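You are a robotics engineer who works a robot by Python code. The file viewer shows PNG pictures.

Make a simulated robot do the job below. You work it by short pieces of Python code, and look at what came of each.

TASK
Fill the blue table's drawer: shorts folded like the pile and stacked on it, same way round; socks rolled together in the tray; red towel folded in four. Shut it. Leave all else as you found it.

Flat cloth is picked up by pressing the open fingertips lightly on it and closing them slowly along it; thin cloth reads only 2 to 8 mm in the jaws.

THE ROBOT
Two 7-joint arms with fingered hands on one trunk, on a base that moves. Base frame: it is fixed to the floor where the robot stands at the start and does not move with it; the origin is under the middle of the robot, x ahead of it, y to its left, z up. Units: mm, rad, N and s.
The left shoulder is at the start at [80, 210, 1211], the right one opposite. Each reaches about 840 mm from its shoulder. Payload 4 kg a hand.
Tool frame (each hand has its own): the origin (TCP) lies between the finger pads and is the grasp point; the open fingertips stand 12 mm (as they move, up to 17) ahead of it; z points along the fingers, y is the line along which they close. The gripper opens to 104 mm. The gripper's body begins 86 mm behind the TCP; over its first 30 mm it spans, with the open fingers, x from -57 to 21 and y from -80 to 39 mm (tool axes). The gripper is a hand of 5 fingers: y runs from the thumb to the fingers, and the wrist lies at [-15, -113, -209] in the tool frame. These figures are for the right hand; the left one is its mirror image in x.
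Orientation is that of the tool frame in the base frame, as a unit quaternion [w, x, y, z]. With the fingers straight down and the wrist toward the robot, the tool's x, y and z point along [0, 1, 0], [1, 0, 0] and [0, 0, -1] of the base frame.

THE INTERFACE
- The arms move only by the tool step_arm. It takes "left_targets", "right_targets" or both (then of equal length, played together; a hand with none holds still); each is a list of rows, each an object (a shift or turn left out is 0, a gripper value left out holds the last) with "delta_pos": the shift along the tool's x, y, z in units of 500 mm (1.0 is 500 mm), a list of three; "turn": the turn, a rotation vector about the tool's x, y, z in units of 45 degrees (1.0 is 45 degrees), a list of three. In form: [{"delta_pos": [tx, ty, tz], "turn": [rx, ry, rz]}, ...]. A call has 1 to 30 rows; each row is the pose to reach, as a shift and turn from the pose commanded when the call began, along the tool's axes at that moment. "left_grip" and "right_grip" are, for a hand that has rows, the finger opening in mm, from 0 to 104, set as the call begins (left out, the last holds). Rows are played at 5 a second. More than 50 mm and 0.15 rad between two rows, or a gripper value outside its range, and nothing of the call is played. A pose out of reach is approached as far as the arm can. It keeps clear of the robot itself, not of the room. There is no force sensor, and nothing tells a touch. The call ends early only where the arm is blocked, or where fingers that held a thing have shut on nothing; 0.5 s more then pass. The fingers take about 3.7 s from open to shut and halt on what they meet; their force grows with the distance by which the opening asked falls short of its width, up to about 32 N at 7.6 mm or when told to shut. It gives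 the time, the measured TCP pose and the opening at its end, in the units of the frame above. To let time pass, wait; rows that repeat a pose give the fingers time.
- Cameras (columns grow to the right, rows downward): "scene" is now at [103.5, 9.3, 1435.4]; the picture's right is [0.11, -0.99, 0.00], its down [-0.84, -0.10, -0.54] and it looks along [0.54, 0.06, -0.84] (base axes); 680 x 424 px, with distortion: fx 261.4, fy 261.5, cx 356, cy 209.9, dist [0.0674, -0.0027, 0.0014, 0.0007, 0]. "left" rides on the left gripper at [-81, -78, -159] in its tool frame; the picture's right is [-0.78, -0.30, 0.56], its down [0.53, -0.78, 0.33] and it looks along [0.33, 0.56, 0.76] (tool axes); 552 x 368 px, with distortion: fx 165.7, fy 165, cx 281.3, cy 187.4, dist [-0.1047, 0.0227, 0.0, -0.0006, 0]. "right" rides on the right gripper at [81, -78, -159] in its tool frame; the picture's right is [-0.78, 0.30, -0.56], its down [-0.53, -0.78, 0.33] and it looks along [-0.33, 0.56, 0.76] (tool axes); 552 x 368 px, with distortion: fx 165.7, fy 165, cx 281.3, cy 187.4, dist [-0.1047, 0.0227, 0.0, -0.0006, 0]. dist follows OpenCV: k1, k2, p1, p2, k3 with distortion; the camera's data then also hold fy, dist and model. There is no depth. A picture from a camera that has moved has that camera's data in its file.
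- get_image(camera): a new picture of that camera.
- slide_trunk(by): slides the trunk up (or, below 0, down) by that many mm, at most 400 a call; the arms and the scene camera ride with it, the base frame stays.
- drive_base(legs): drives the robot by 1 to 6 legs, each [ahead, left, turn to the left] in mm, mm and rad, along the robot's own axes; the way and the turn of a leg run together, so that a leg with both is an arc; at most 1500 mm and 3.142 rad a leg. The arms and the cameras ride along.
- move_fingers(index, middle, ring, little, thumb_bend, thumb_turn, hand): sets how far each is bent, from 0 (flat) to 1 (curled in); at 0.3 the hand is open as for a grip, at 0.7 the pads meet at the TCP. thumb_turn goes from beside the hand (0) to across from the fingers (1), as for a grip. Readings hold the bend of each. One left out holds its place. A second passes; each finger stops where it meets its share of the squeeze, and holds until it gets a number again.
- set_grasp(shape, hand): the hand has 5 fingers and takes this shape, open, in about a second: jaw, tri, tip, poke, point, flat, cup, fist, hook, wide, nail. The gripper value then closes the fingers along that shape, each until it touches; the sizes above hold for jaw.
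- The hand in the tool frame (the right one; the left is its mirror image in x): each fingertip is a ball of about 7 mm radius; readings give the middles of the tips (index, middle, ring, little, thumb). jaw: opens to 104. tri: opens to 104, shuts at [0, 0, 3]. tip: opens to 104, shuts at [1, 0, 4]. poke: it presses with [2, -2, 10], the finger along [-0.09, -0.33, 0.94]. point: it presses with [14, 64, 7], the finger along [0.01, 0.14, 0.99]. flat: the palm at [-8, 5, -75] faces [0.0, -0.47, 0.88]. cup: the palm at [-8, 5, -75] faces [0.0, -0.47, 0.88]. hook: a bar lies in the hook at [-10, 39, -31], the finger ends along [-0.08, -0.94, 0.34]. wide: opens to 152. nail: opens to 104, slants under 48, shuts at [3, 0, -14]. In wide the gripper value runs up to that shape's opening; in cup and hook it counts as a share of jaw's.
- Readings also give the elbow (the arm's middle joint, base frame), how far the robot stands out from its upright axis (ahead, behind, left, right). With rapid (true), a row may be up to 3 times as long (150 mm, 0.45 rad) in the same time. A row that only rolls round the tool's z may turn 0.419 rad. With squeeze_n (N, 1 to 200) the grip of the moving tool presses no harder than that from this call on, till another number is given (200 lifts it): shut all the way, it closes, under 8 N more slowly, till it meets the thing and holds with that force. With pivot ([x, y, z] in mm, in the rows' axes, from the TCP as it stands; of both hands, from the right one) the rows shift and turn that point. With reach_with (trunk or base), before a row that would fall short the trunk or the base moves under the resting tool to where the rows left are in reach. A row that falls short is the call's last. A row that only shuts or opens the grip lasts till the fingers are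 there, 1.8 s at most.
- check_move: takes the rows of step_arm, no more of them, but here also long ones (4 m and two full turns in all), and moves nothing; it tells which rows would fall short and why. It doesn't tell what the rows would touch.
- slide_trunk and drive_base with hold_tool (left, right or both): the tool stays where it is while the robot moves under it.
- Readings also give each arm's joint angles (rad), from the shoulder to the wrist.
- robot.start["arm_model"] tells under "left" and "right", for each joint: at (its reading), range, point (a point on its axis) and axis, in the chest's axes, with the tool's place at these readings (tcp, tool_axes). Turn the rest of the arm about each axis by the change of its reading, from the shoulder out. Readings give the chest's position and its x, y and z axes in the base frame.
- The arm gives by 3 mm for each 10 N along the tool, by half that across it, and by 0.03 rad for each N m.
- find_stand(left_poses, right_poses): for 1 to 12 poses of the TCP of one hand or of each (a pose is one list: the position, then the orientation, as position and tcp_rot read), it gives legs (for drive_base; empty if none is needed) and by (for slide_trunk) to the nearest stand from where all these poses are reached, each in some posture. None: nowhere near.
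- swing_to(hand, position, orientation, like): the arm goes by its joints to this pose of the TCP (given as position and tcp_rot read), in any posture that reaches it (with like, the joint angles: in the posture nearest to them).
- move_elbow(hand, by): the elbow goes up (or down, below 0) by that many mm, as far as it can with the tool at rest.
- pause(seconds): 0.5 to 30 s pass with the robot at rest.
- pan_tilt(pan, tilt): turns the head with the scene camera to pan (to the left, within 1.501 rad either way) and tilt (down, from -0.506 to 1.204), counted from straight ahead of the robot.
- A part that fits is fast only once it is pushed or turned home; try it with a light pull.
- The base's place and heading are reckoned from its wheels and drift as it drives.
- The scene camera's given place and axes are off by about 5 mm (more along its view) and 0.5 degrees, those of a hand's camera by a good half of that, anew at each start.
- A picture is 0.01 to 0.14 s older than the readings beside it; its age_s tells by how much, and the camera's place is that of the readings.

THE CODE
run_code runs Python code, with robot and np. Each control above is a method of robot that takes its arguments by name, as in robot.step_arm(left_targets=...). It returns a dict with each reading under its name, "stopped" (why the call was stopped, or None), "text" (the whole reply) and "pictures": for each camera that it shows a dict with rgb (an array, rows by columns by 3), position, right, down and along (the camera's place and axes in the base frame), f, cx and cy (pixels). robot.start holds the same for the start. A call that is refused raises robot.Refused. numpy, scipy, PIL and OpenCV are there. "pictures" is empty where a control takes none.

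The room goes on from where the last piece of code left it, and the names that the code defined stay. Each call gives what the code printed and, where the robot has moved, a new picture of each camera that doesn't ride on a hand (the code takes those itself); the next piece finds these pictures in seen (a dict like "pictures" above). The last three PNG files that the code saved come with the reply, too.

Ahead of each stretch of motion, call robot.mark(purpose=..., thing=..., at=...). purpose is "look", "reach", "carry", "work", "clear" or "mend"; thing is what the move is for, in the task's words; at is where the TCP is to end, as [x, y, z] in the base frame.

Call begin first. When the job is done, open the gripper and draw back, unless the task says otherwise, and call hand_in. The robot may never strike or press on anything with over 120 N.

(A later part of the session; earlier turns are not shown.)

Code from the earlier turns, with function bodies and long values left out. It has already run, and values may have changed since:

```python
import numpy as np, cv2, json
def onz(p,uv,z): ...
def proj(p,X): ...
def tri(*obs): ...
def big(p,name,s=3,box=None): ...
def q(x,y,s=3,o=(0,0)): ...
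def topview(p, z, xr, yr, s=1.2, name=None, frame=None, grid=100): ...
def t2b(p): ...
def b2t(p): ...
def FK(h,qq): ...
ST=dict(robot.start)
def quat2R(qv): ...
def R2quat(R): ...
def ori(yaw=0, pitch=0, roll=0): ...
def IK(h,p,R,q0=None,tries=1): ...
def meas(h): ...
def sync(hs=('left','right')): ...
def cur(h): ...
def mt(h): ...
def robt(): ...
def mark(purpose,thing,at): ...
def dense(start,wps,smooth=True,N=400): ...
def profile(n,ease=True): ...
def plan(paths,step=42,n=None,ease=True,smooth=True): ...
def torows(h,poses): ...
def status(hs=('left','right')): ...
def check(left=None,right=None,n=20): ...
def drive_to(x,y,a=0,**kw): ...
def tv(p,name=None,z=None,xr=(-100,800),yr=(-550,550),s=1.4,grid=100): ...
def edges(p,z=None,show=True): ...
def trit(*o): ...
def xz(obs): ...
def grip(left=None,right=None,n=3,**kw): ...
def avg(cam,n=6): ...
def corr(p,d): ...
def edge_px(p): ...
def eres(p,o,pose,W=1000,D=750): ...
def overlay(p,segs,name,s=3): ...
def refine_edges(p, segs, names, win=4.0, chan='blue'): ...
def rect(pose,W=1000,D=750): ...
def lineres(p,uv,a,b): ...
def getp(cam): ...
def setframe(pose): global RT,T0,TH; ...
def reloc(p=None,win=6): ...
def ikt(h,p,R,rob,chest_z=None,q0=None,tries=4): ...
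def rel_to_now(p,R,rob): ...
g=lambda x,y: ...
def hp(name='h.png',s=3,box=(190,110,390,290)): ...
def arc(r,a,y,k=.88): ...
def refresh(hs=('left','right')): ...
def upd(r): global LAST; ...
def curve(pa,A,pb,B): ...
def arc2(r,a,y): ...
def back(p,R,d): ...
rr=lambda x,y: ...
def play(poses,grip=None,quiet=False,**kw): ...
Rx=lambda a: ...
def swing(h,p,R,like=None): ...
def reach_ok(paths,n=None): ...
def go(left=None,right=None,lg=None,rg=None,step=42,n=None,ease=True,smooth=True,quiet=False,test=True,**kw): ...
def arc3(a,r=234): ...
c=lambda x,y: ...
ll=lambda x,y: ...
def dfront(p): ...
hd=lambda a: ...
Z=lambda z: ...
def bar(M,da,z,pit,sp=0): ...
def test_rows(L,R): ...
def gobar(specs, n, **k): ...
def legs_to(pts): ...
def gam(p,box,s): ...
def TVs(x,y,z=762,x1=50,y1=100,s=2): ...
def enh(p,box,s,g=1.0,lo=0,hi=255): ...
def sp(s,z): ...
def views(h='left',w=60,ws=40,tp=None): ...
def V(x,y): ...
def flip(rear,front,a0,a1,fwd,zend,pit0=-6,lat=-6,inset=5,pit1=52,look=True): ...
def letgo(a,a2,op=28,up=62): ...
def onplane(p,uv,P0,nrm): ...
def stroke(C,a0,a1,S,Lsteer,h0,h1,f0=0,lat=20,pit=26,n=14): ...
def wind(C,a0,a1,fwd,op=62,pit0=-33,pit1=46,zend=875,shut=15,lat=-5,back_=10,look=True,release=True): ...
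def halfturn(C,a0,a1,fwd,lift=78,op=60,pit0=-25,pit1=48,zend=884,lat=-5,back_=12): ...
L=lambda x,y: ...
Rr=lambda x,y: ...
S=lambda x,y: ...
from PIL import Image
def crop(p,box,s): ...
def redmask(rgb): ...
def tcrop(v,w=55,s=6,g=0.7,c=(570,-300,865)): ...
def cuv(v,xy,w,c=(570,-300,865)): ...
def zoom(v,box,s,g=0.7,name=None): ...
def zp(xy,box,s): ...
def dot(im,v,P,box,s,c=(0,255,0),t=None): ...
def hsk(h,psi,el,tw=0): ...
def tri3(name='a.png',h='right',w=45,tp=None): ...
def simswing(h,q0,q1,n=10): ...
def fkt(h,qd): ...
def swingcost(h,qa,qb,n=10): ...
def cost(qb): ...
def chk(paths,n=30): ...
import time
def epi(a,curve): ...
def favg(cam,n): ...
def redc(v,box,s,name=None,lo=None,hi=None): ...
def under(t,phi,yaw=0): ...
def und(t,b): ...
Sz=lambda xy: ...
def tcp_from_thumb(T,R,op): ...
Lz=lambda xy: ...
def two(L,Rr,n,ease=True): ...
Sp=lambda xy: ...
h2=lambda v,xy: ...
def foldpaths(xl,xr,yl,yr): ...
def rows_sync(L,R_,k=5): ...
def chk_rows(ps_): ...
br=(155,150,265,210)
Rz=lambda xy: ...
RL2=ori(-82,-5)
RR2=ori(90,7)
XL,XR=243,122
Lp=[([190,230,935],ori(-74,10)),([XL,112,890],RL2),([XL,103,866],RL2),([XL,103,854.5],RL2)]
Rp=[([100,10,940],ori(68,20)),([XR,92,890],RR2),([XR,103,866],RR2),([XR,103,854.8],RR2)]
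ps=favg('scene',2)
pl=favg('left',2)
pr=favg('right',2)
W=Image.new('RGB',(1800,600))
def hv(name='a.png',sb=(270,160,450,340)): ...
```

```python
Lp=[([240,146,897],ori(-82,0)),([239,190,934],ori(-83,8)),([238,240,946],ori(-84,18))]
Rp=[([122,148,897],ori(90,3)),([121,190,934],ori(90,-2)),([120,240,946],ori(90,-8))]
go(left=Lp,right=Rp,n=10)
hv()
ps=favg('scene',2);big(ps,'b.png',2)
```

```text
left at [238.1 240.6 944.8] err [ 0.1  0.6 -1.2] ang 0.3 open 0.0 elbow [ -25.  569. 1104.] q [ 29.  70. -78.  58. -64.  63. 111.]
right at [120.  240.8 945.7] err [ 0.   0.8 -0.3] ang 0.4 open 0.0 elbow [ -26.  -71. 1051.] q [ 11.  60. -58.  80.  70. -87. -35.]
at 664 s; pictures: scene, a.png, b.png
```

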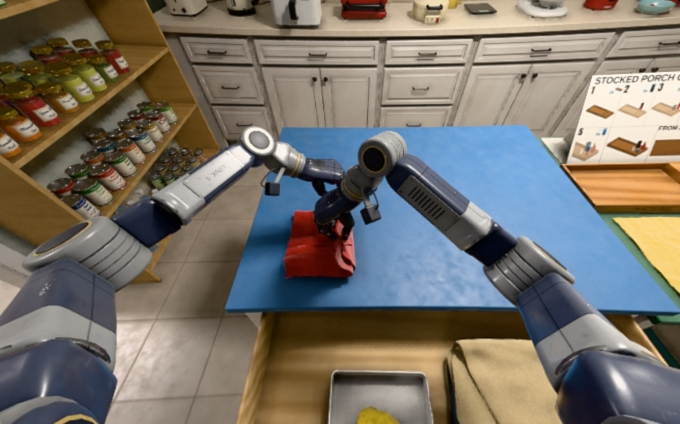

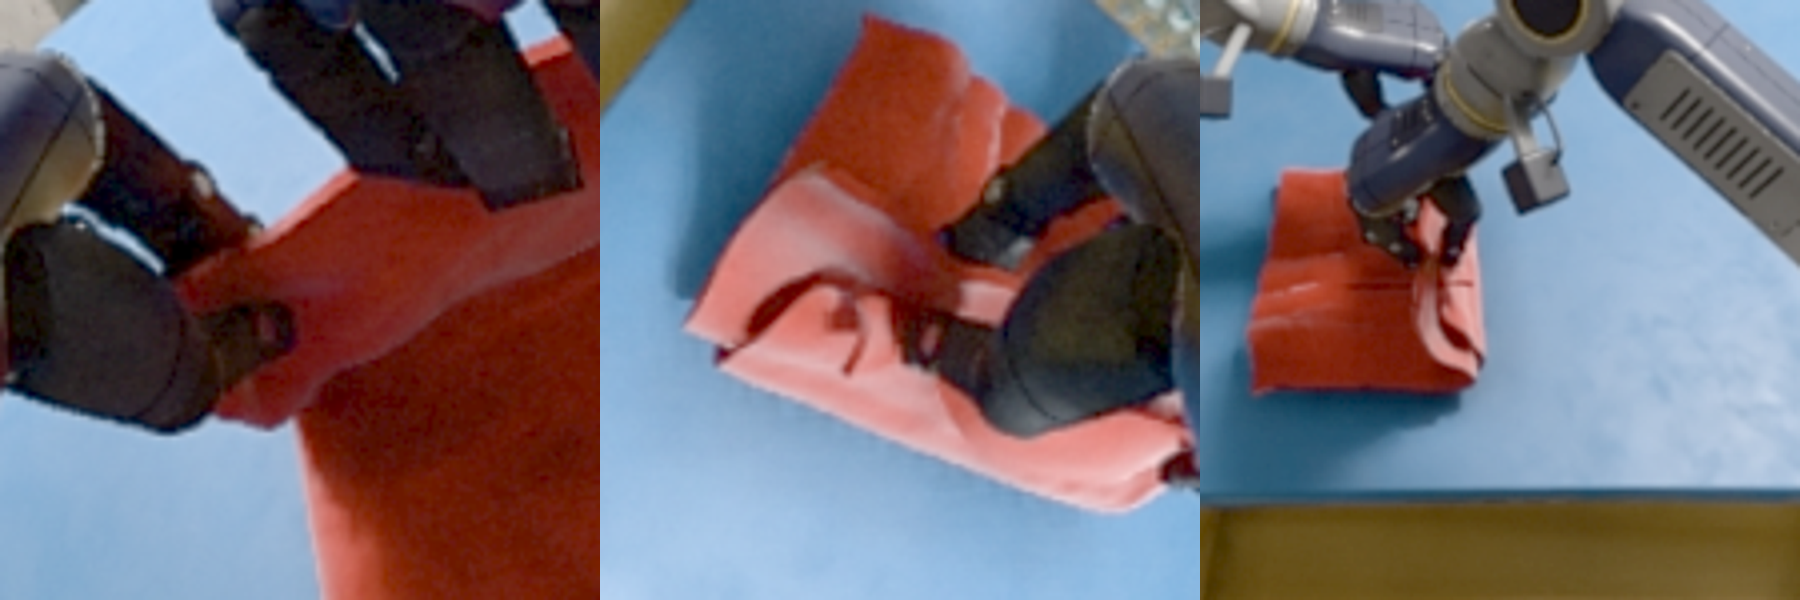

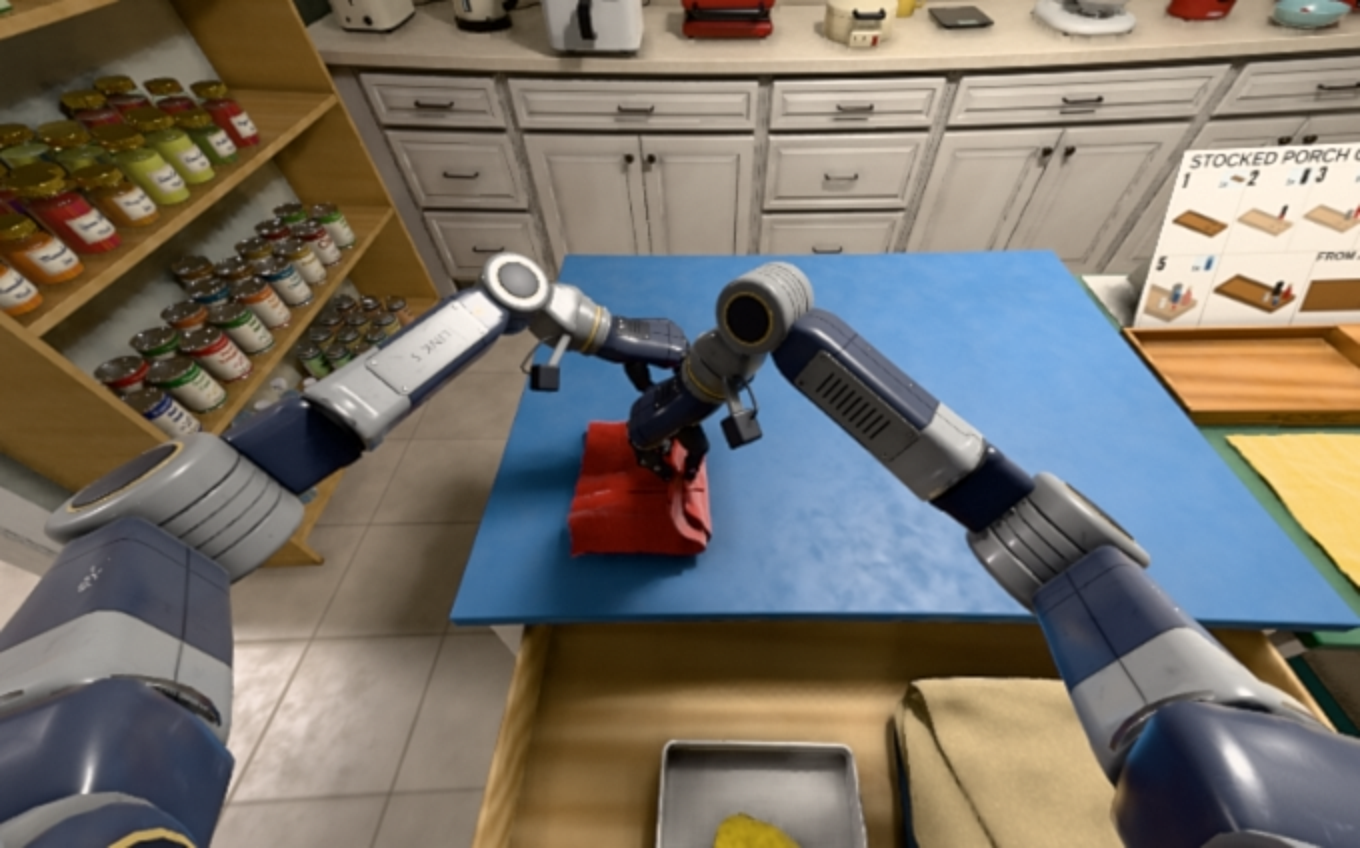

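```python
Lp=[([236,298,922],ori(-85,30)),([233,344,880],ori(-86,42))]
Rp=[([119,298,922],ori(88,-16)),([117,344,880],ori(85,-26))]
print(chk({'left':Lp,'right':Rp}))
go(left=Lp,right=Rp,n=9)
hv()
ps=favg('scene',4);tv(ps,'b.png',z=855,xr=(0,350),yr=(150,480),s=2.8,grid=50)
pr=favg('right',2);big(pr,'r.png',2)
```

```text
OK
left at [233.2 344.5 878.3] err [ 0.2  0.5 -1.7] ang 0.3 open 0.0 elbow [ -59.  562. 1042.] q [ 32.  58. -65.  28. -47.  87.  72.]
right at [117.3 345.  879.6] err [ 0.3  1.  -0.4] ang 0.4 open 0.0 elbow [  -4.   63. 1087.] q [-18.  67. -63.  50.  61. -84. -25.]
at 667 s; pictures: scene, a.png, b.png, r.png
```

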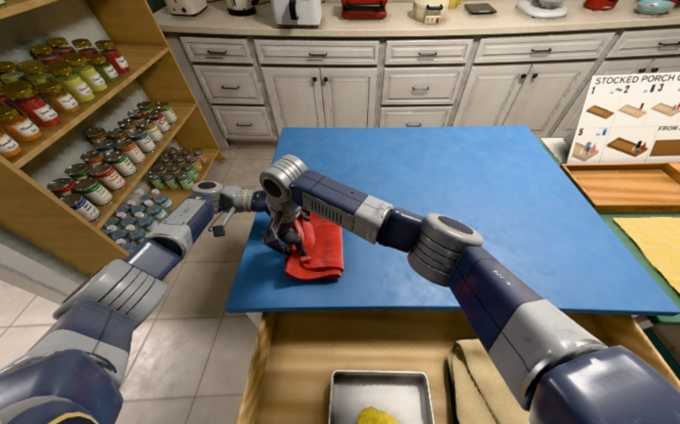

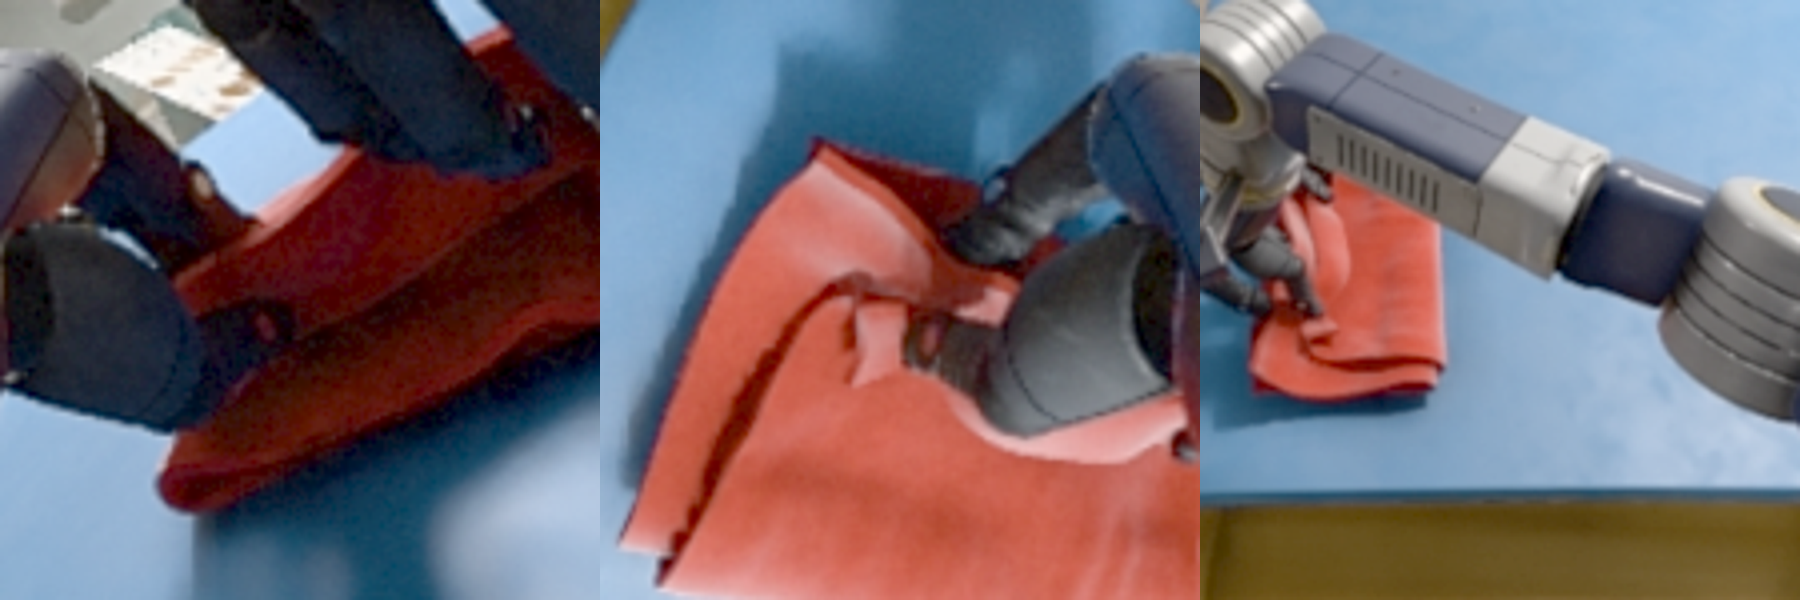

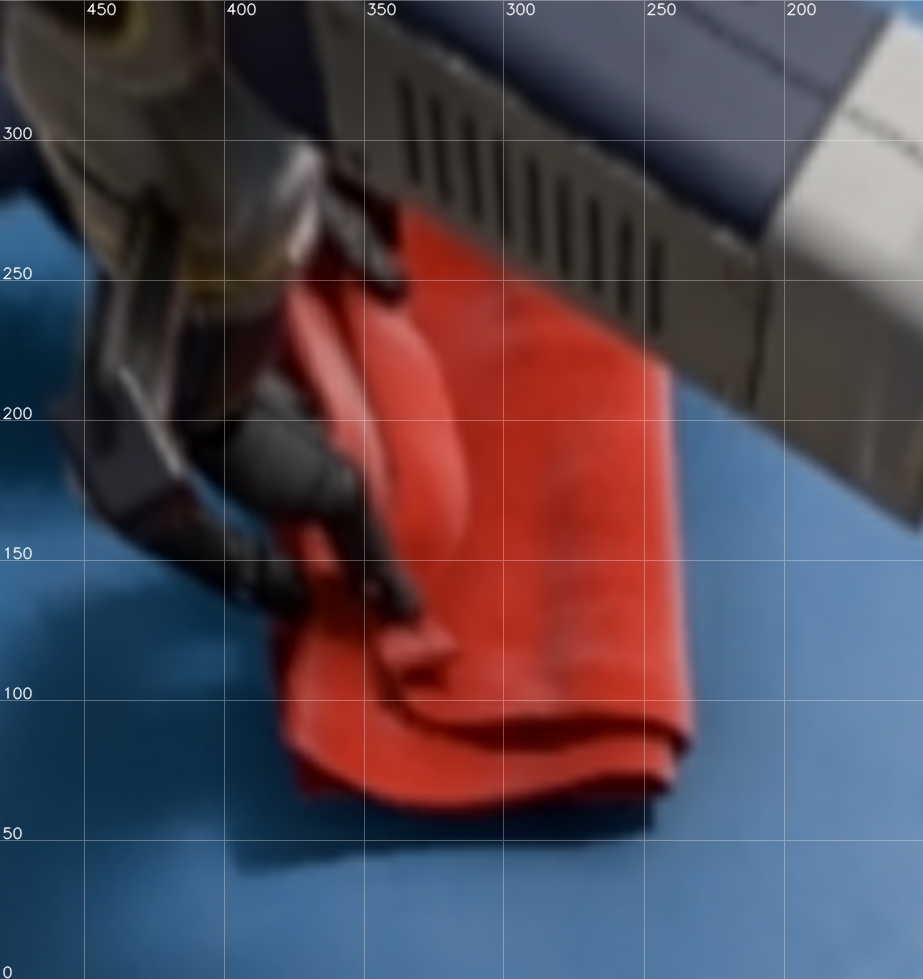

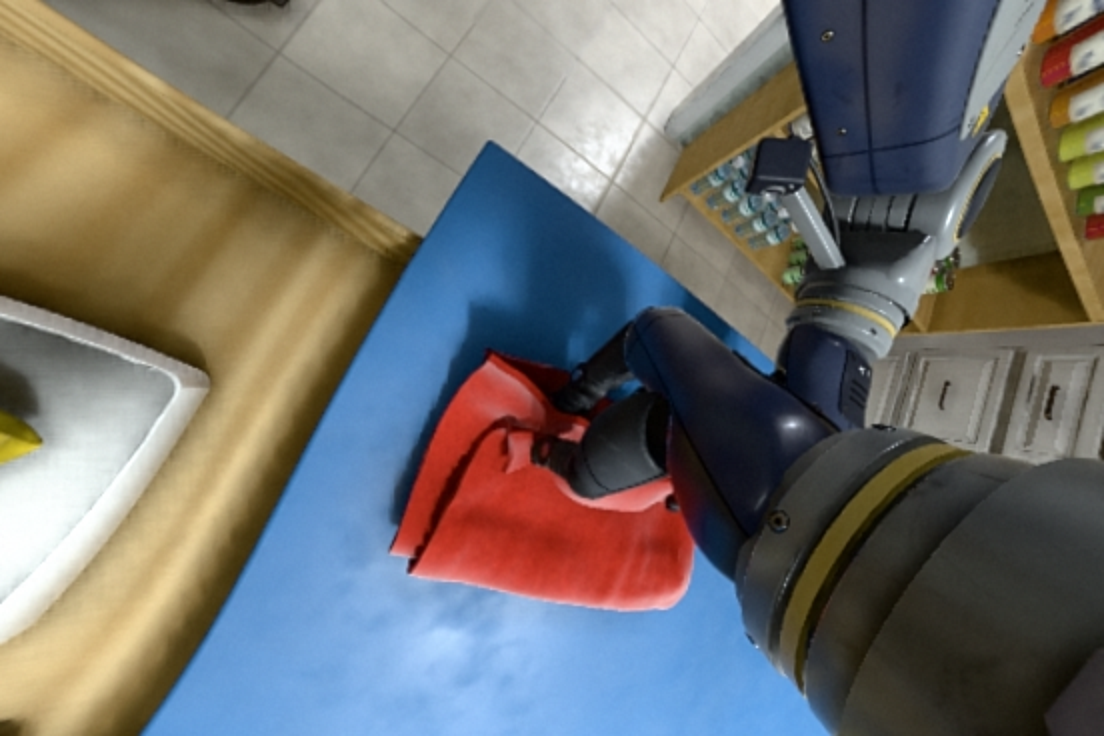

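```python
mark('clear','red towel',[230,420,930])
go(left=[([233,350,884],None)],right=[([117,350,879],None)],lg=46,rg=46,n=8,ease=False)
hv('a.png')
```

```text
left at [232.8 350.3 882.7] err [-0.2  0.3 -1.3] ang 0.3 open 45.8 elbow [ -60.  565. 1043.] q [ 33.  58. -65.  28. -47.  88.  73.]
right at [117.4 350.7 878.9] err [ 0.4  0.7 -0.1] ang 0.1 open 46.8 elbow [  -3.   68. 1093.] q [-19.  69. -65.  48.  62. -83. -24.]
at 670 s; pictures: scene, a.png
```

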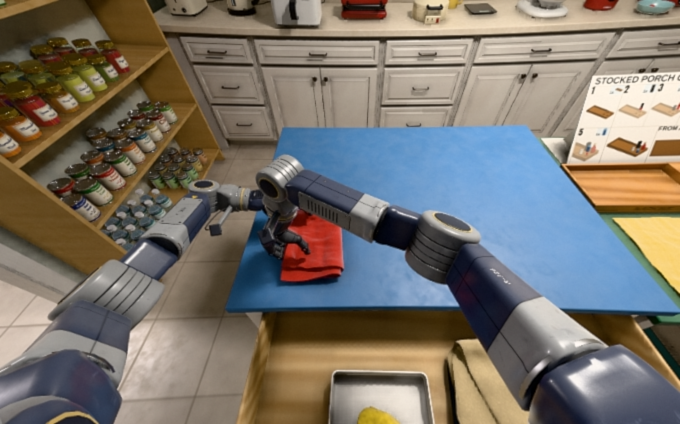

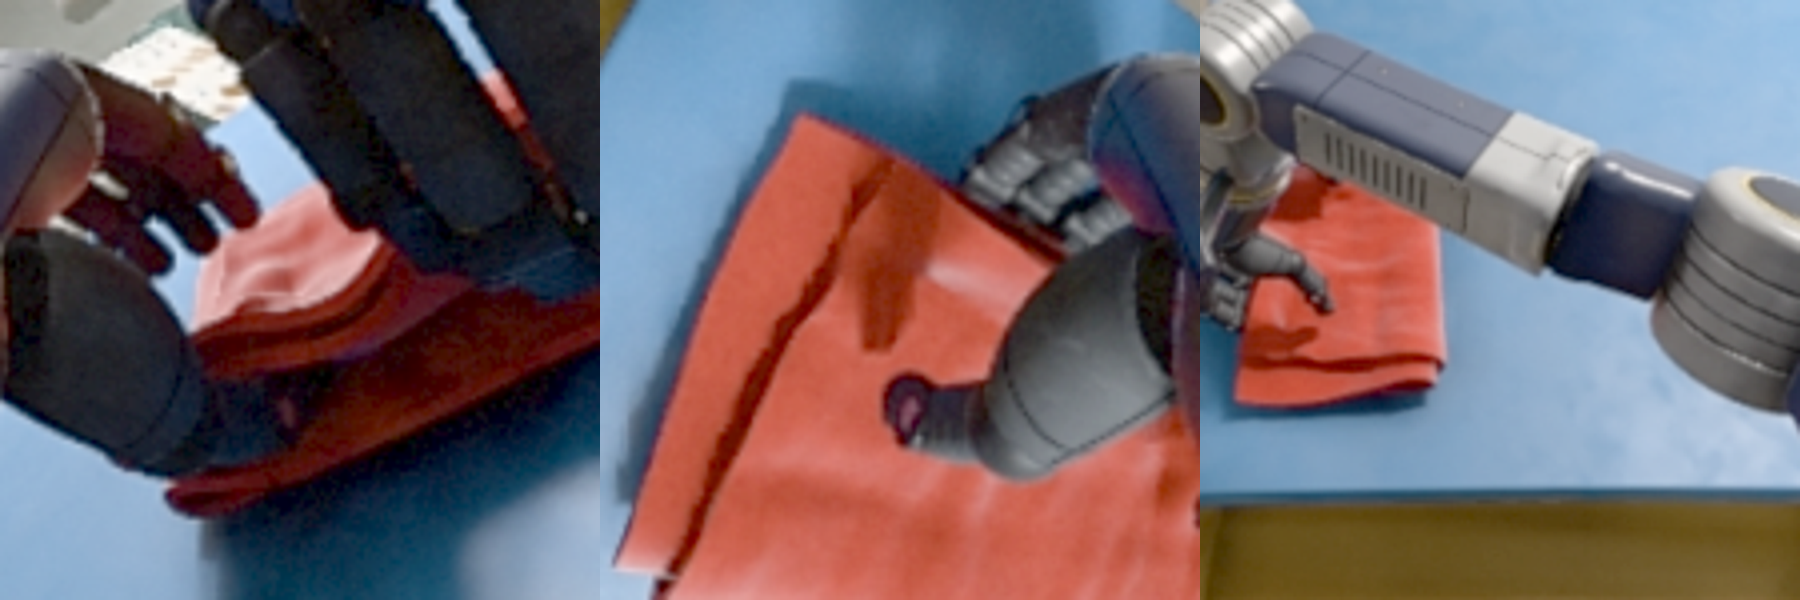

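```python
Lp=[([233,385,884],None),([228,405,905],ori(-84,40)),([215,415,950],ori(-75,34))]
Rp=[([117,380,879],None),([112,392,900],ori(85,-24)),([100,375,950],ori(82,-14))]
print(chk({'left':Lp,'right':Rp}))
go(left=Lp,right=Rp,step=22)
go(right=[([70,230,975],ori(70,8)),([20,90,960],ori(52,28))],step=42)
ps=favg('scene',6);tv(ps,'b.png',z=858,xr=(0,350),yr=(150,480),s=2.8,grid=50)
pr=favg('right',2);big(pr,'r.png',2);pl=favg('left',2);big(pl,'l.png',2)
```

```text
OK
left at [214.5 415.5 949.1] err [-0.5  0.5 -0.9] ang 0.3 open 45.8 elbow [-130.  638. 1052.] q [ 56.  60. -70.  60. -55.  75.  95.]
right at [ 99.5 374.9 949.7] err [-0.5 -0.1 -0.3] ang 0.2 open 46.5 elbow [   3.   42. 1094.] q [-14.  69. -61.  64.  64. -82. -15.]
right at [ 20.1  90.4 958.8] err [ 0.1  0.4 -1.2] ang 0.3 open 46.5 elbow [-296.   60.  916.] q [ 81. -10. -55. 128.  56. -99. -59.]
at 675 s; pictures: scene, b.png, r.png, l.png
```

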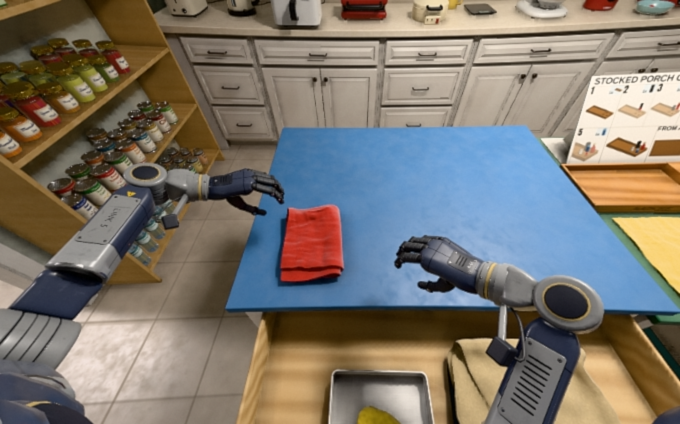

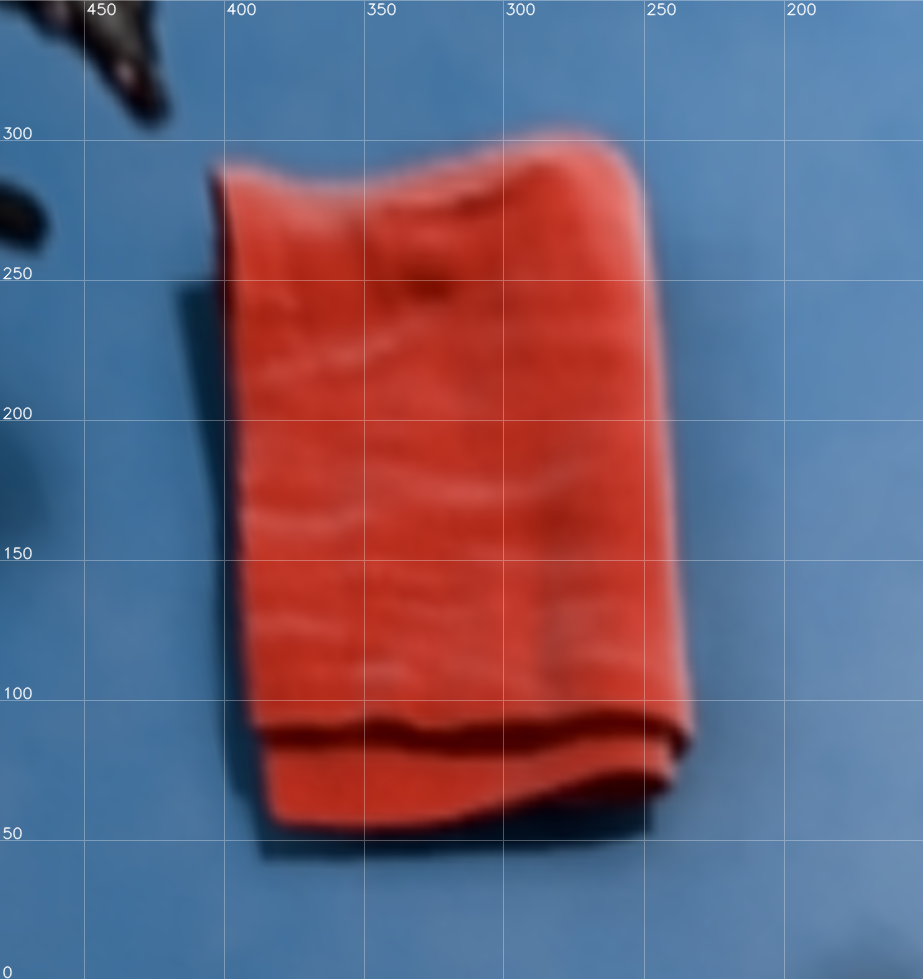

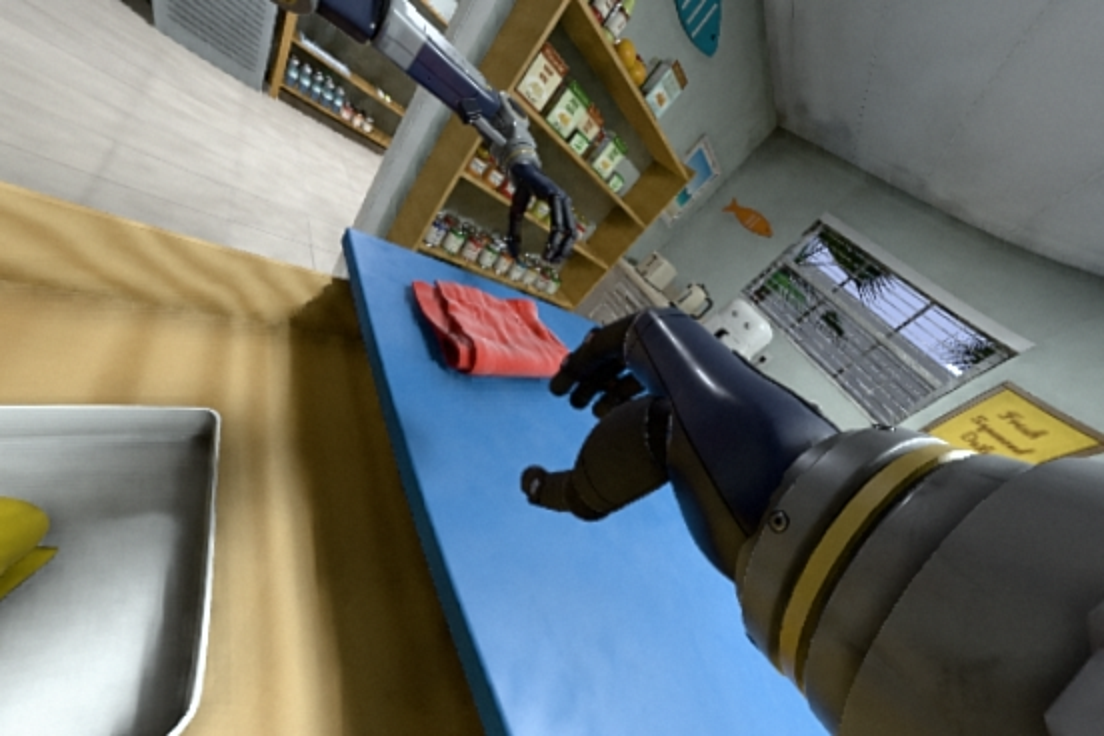

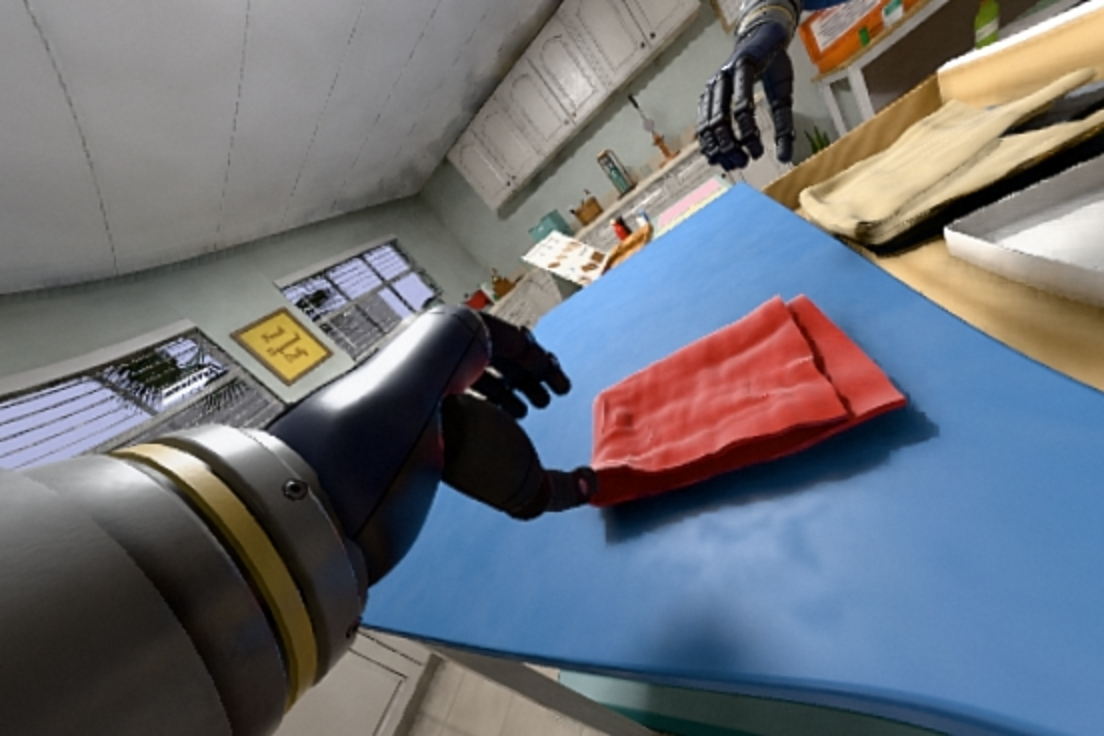

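```python
RS=ori(-86,-8)
G=np.array([168,264,857.3])
mark('reach','red towel',G)
Lp=[([190,330,935],ori(-82,12)),(G+[0,2,40],RS),(G+[0,0,14],RS),(G,RS)]
print(chk({'left':Lp}))
go(left=Lp,lg=58,step=32)
hv('a.png')
go(left=[(G+[-1.5,23,-3.3],RS)],lg=0,n=10,ease=False)
print(ST['left_fingertips'])
hv('b.png');pr=favg('right',3);zoom(pr,(180,110,330,220),8,0.6,'r.png')
```

```text
OK
left at [167.5 262.9 857.8] err [-0.5 -1.1  0.5] ang 0.3 open 56.2 elbow [ -19.  572. 1124.] q [ 29.  73. -94.  72. -84.  60. 133.]
left at [166.2 282.5 857.7] err [-0.3 -4.5  3.7] ang 0.4 open 6.0 elbow [ -28.  585. 1123.] q [ 32.  73. -94.  73. -84.  61. 130.]
[[-7.6, 5.1, 3.7], [11.1, 4.7, 4.9], [27.8, 0.0, 0.9], [43.4, 2.0, -11.9], [0.6, -25.2, 4.1]]
at 681 s; pictures: scene, a.png, b.png, r.png
```

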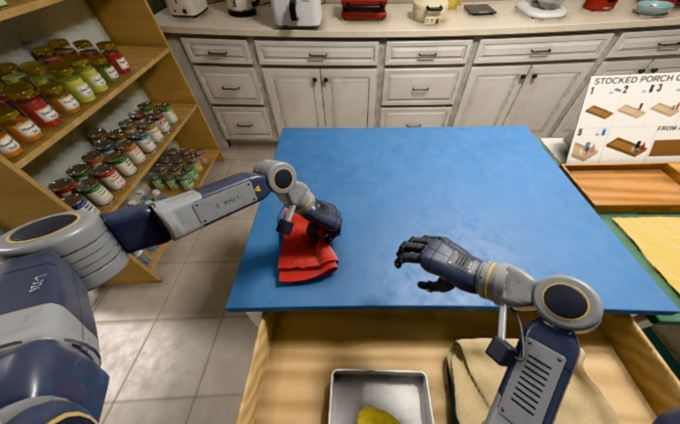

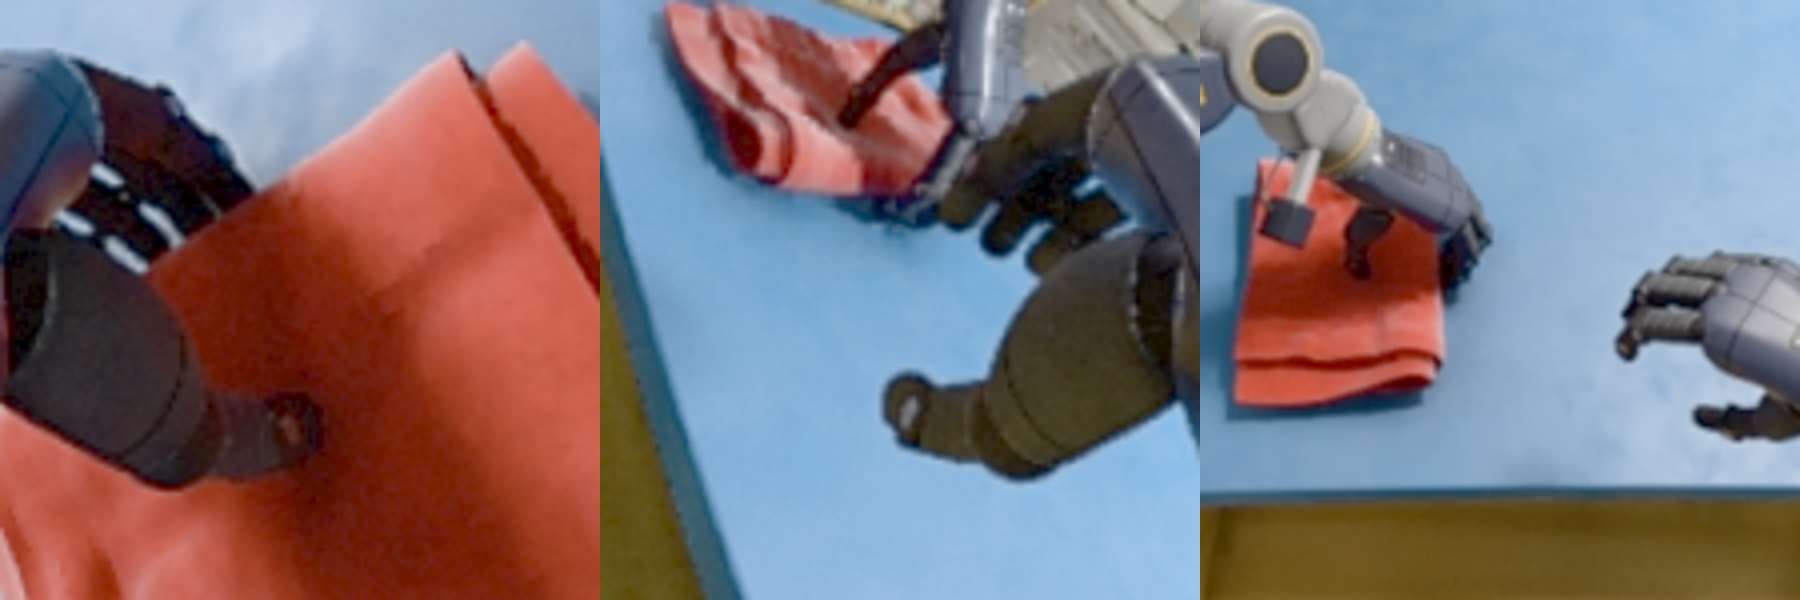

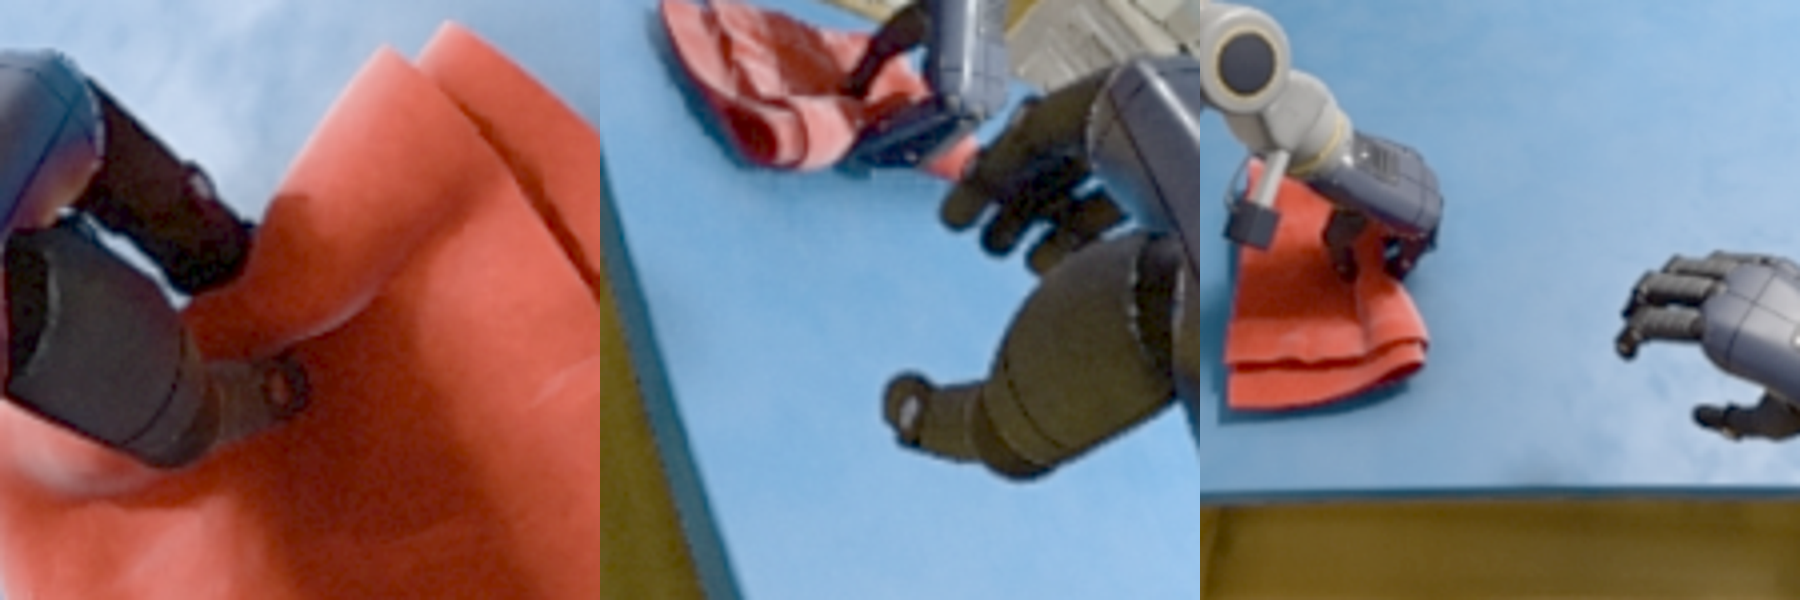

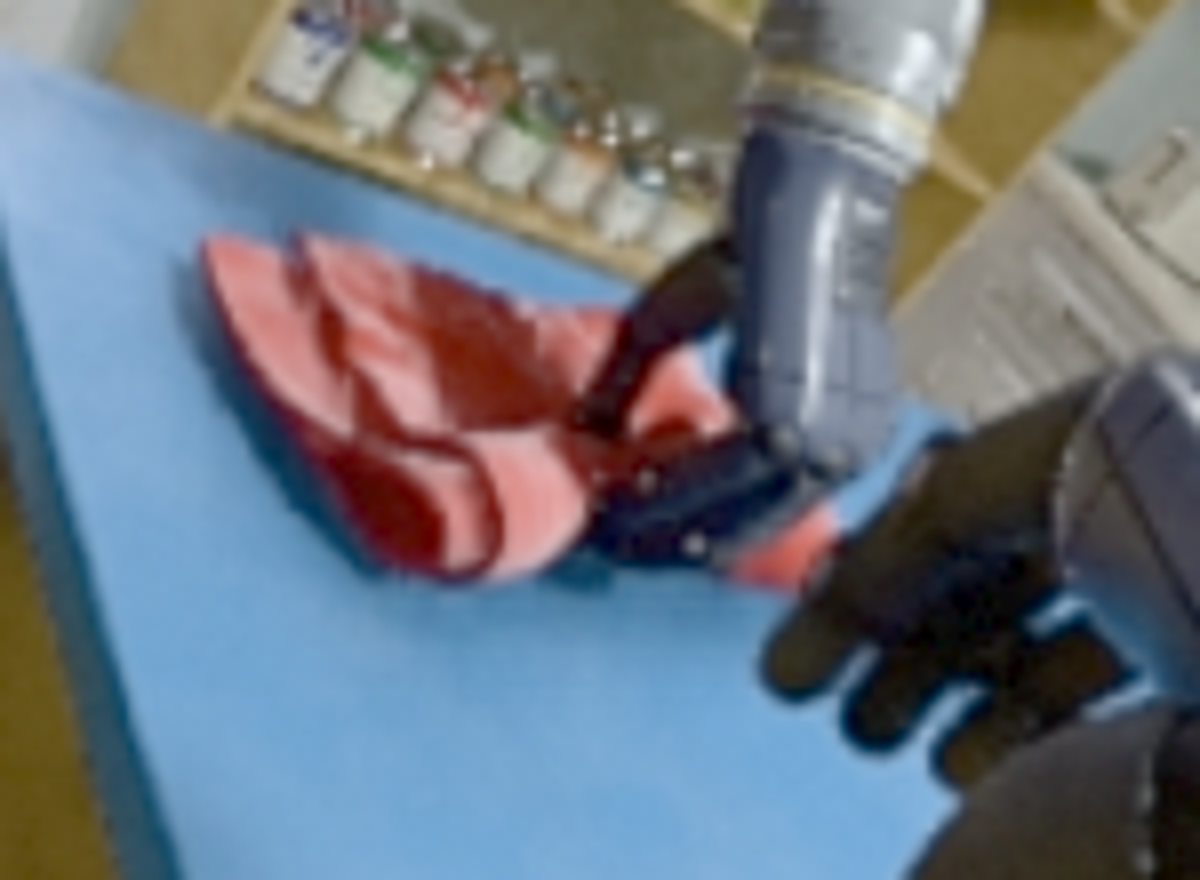

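```python
mark('carry','red towel',[-135,325,742])
go(left=[([166,292,872],RS),([165,312,905],ori(-86,-14))],step=14)
print(ST['left_fingertips'])
hv('b.png');pr=favg('right',3);zoom(pr,(180,90,330,210),8,0.6,'r.png')
```

```text
left at [164.4 312.6 903.5] err [-0.6  0.6 -1.5] ang 0.2 open 0.0 elbow [ -27.  596. 1157.] q [ 34.  79. -92.  77. -84.  69. 135.]
[[-6.7, 1.1, 4.3], [11.1, 2.0, 5.1], [26.0, -1.6, -0.1], [43.1, 2.0, -11.6], [1.0, -19.3, 3.1]]
at 683 s; pictures: scene, b.png, r.png
```

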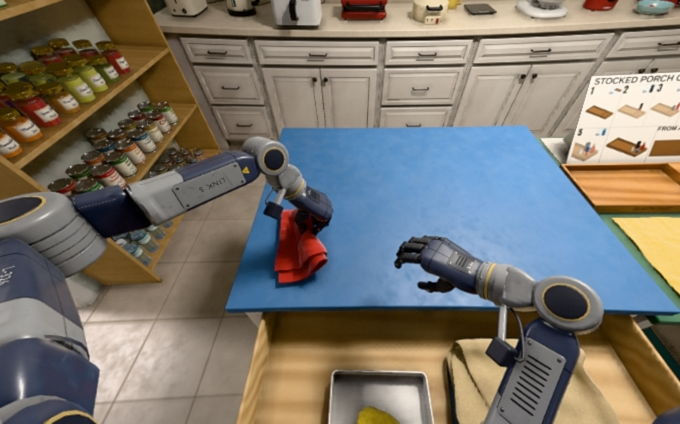

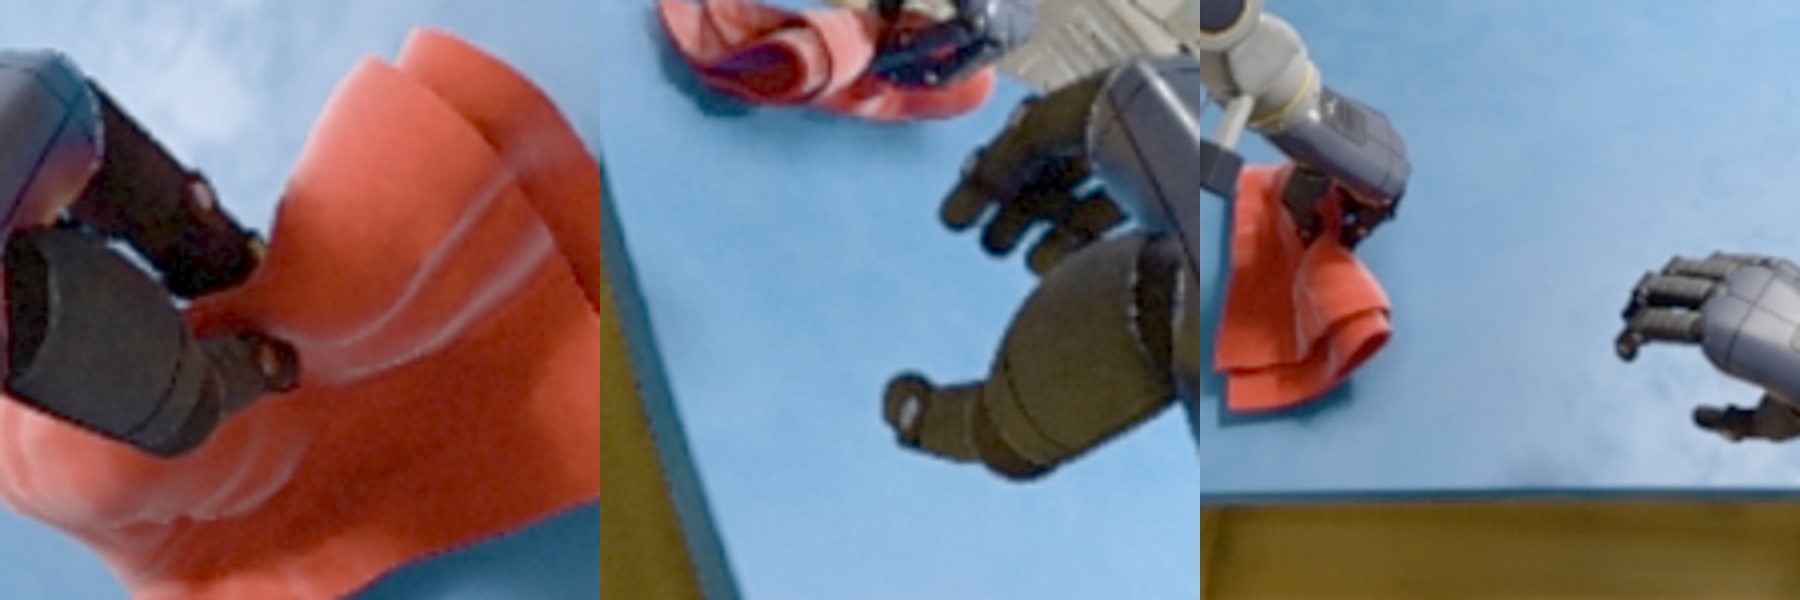

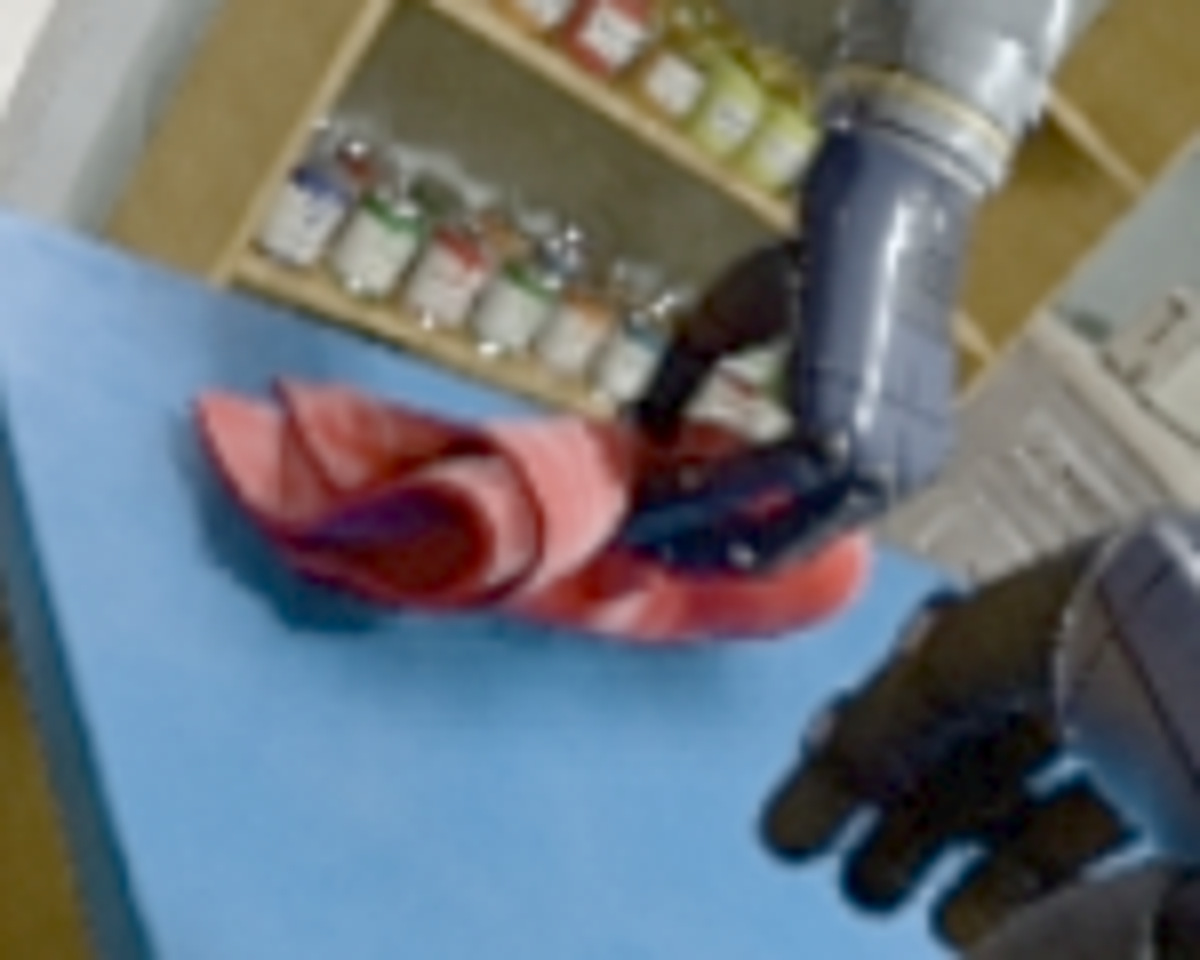

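```python
go(left=[([162,335,950],ori(-87,-14)),([150,348,1000],ori(-89,-12)),([120,350,1020],ori(-90,-12))],step=24)
print(ST['left_fingertips'])
time.sleep(1)
ps=favg('scene',3);zoom(ps,(215,150,365,310),6,0.6,'a.png');pr=favg('right',3);zoom(pr,(130,0,350,190),5,0.6,'r.png');pl=favg('left',2);big(pl,'l.png',2)
```

```text
left at [ 120.   350.  1018.7] err [ 0.   0.  -1.3] ang 0.2 open 0.0 elbow [ -62.  642. 1209.] q [ 45.  90. -83.  90. -73.  80. 135.]
[[-6.5, 1.7, 4.0], [11.1, 2.0, 5.1], [26.0, -1.6, -0.1], [43.1, 2.0, -11.6], [0.0, -19.2, 3.5]]
at 687 s; pictures: scene, a.png, r.png, l.png
```

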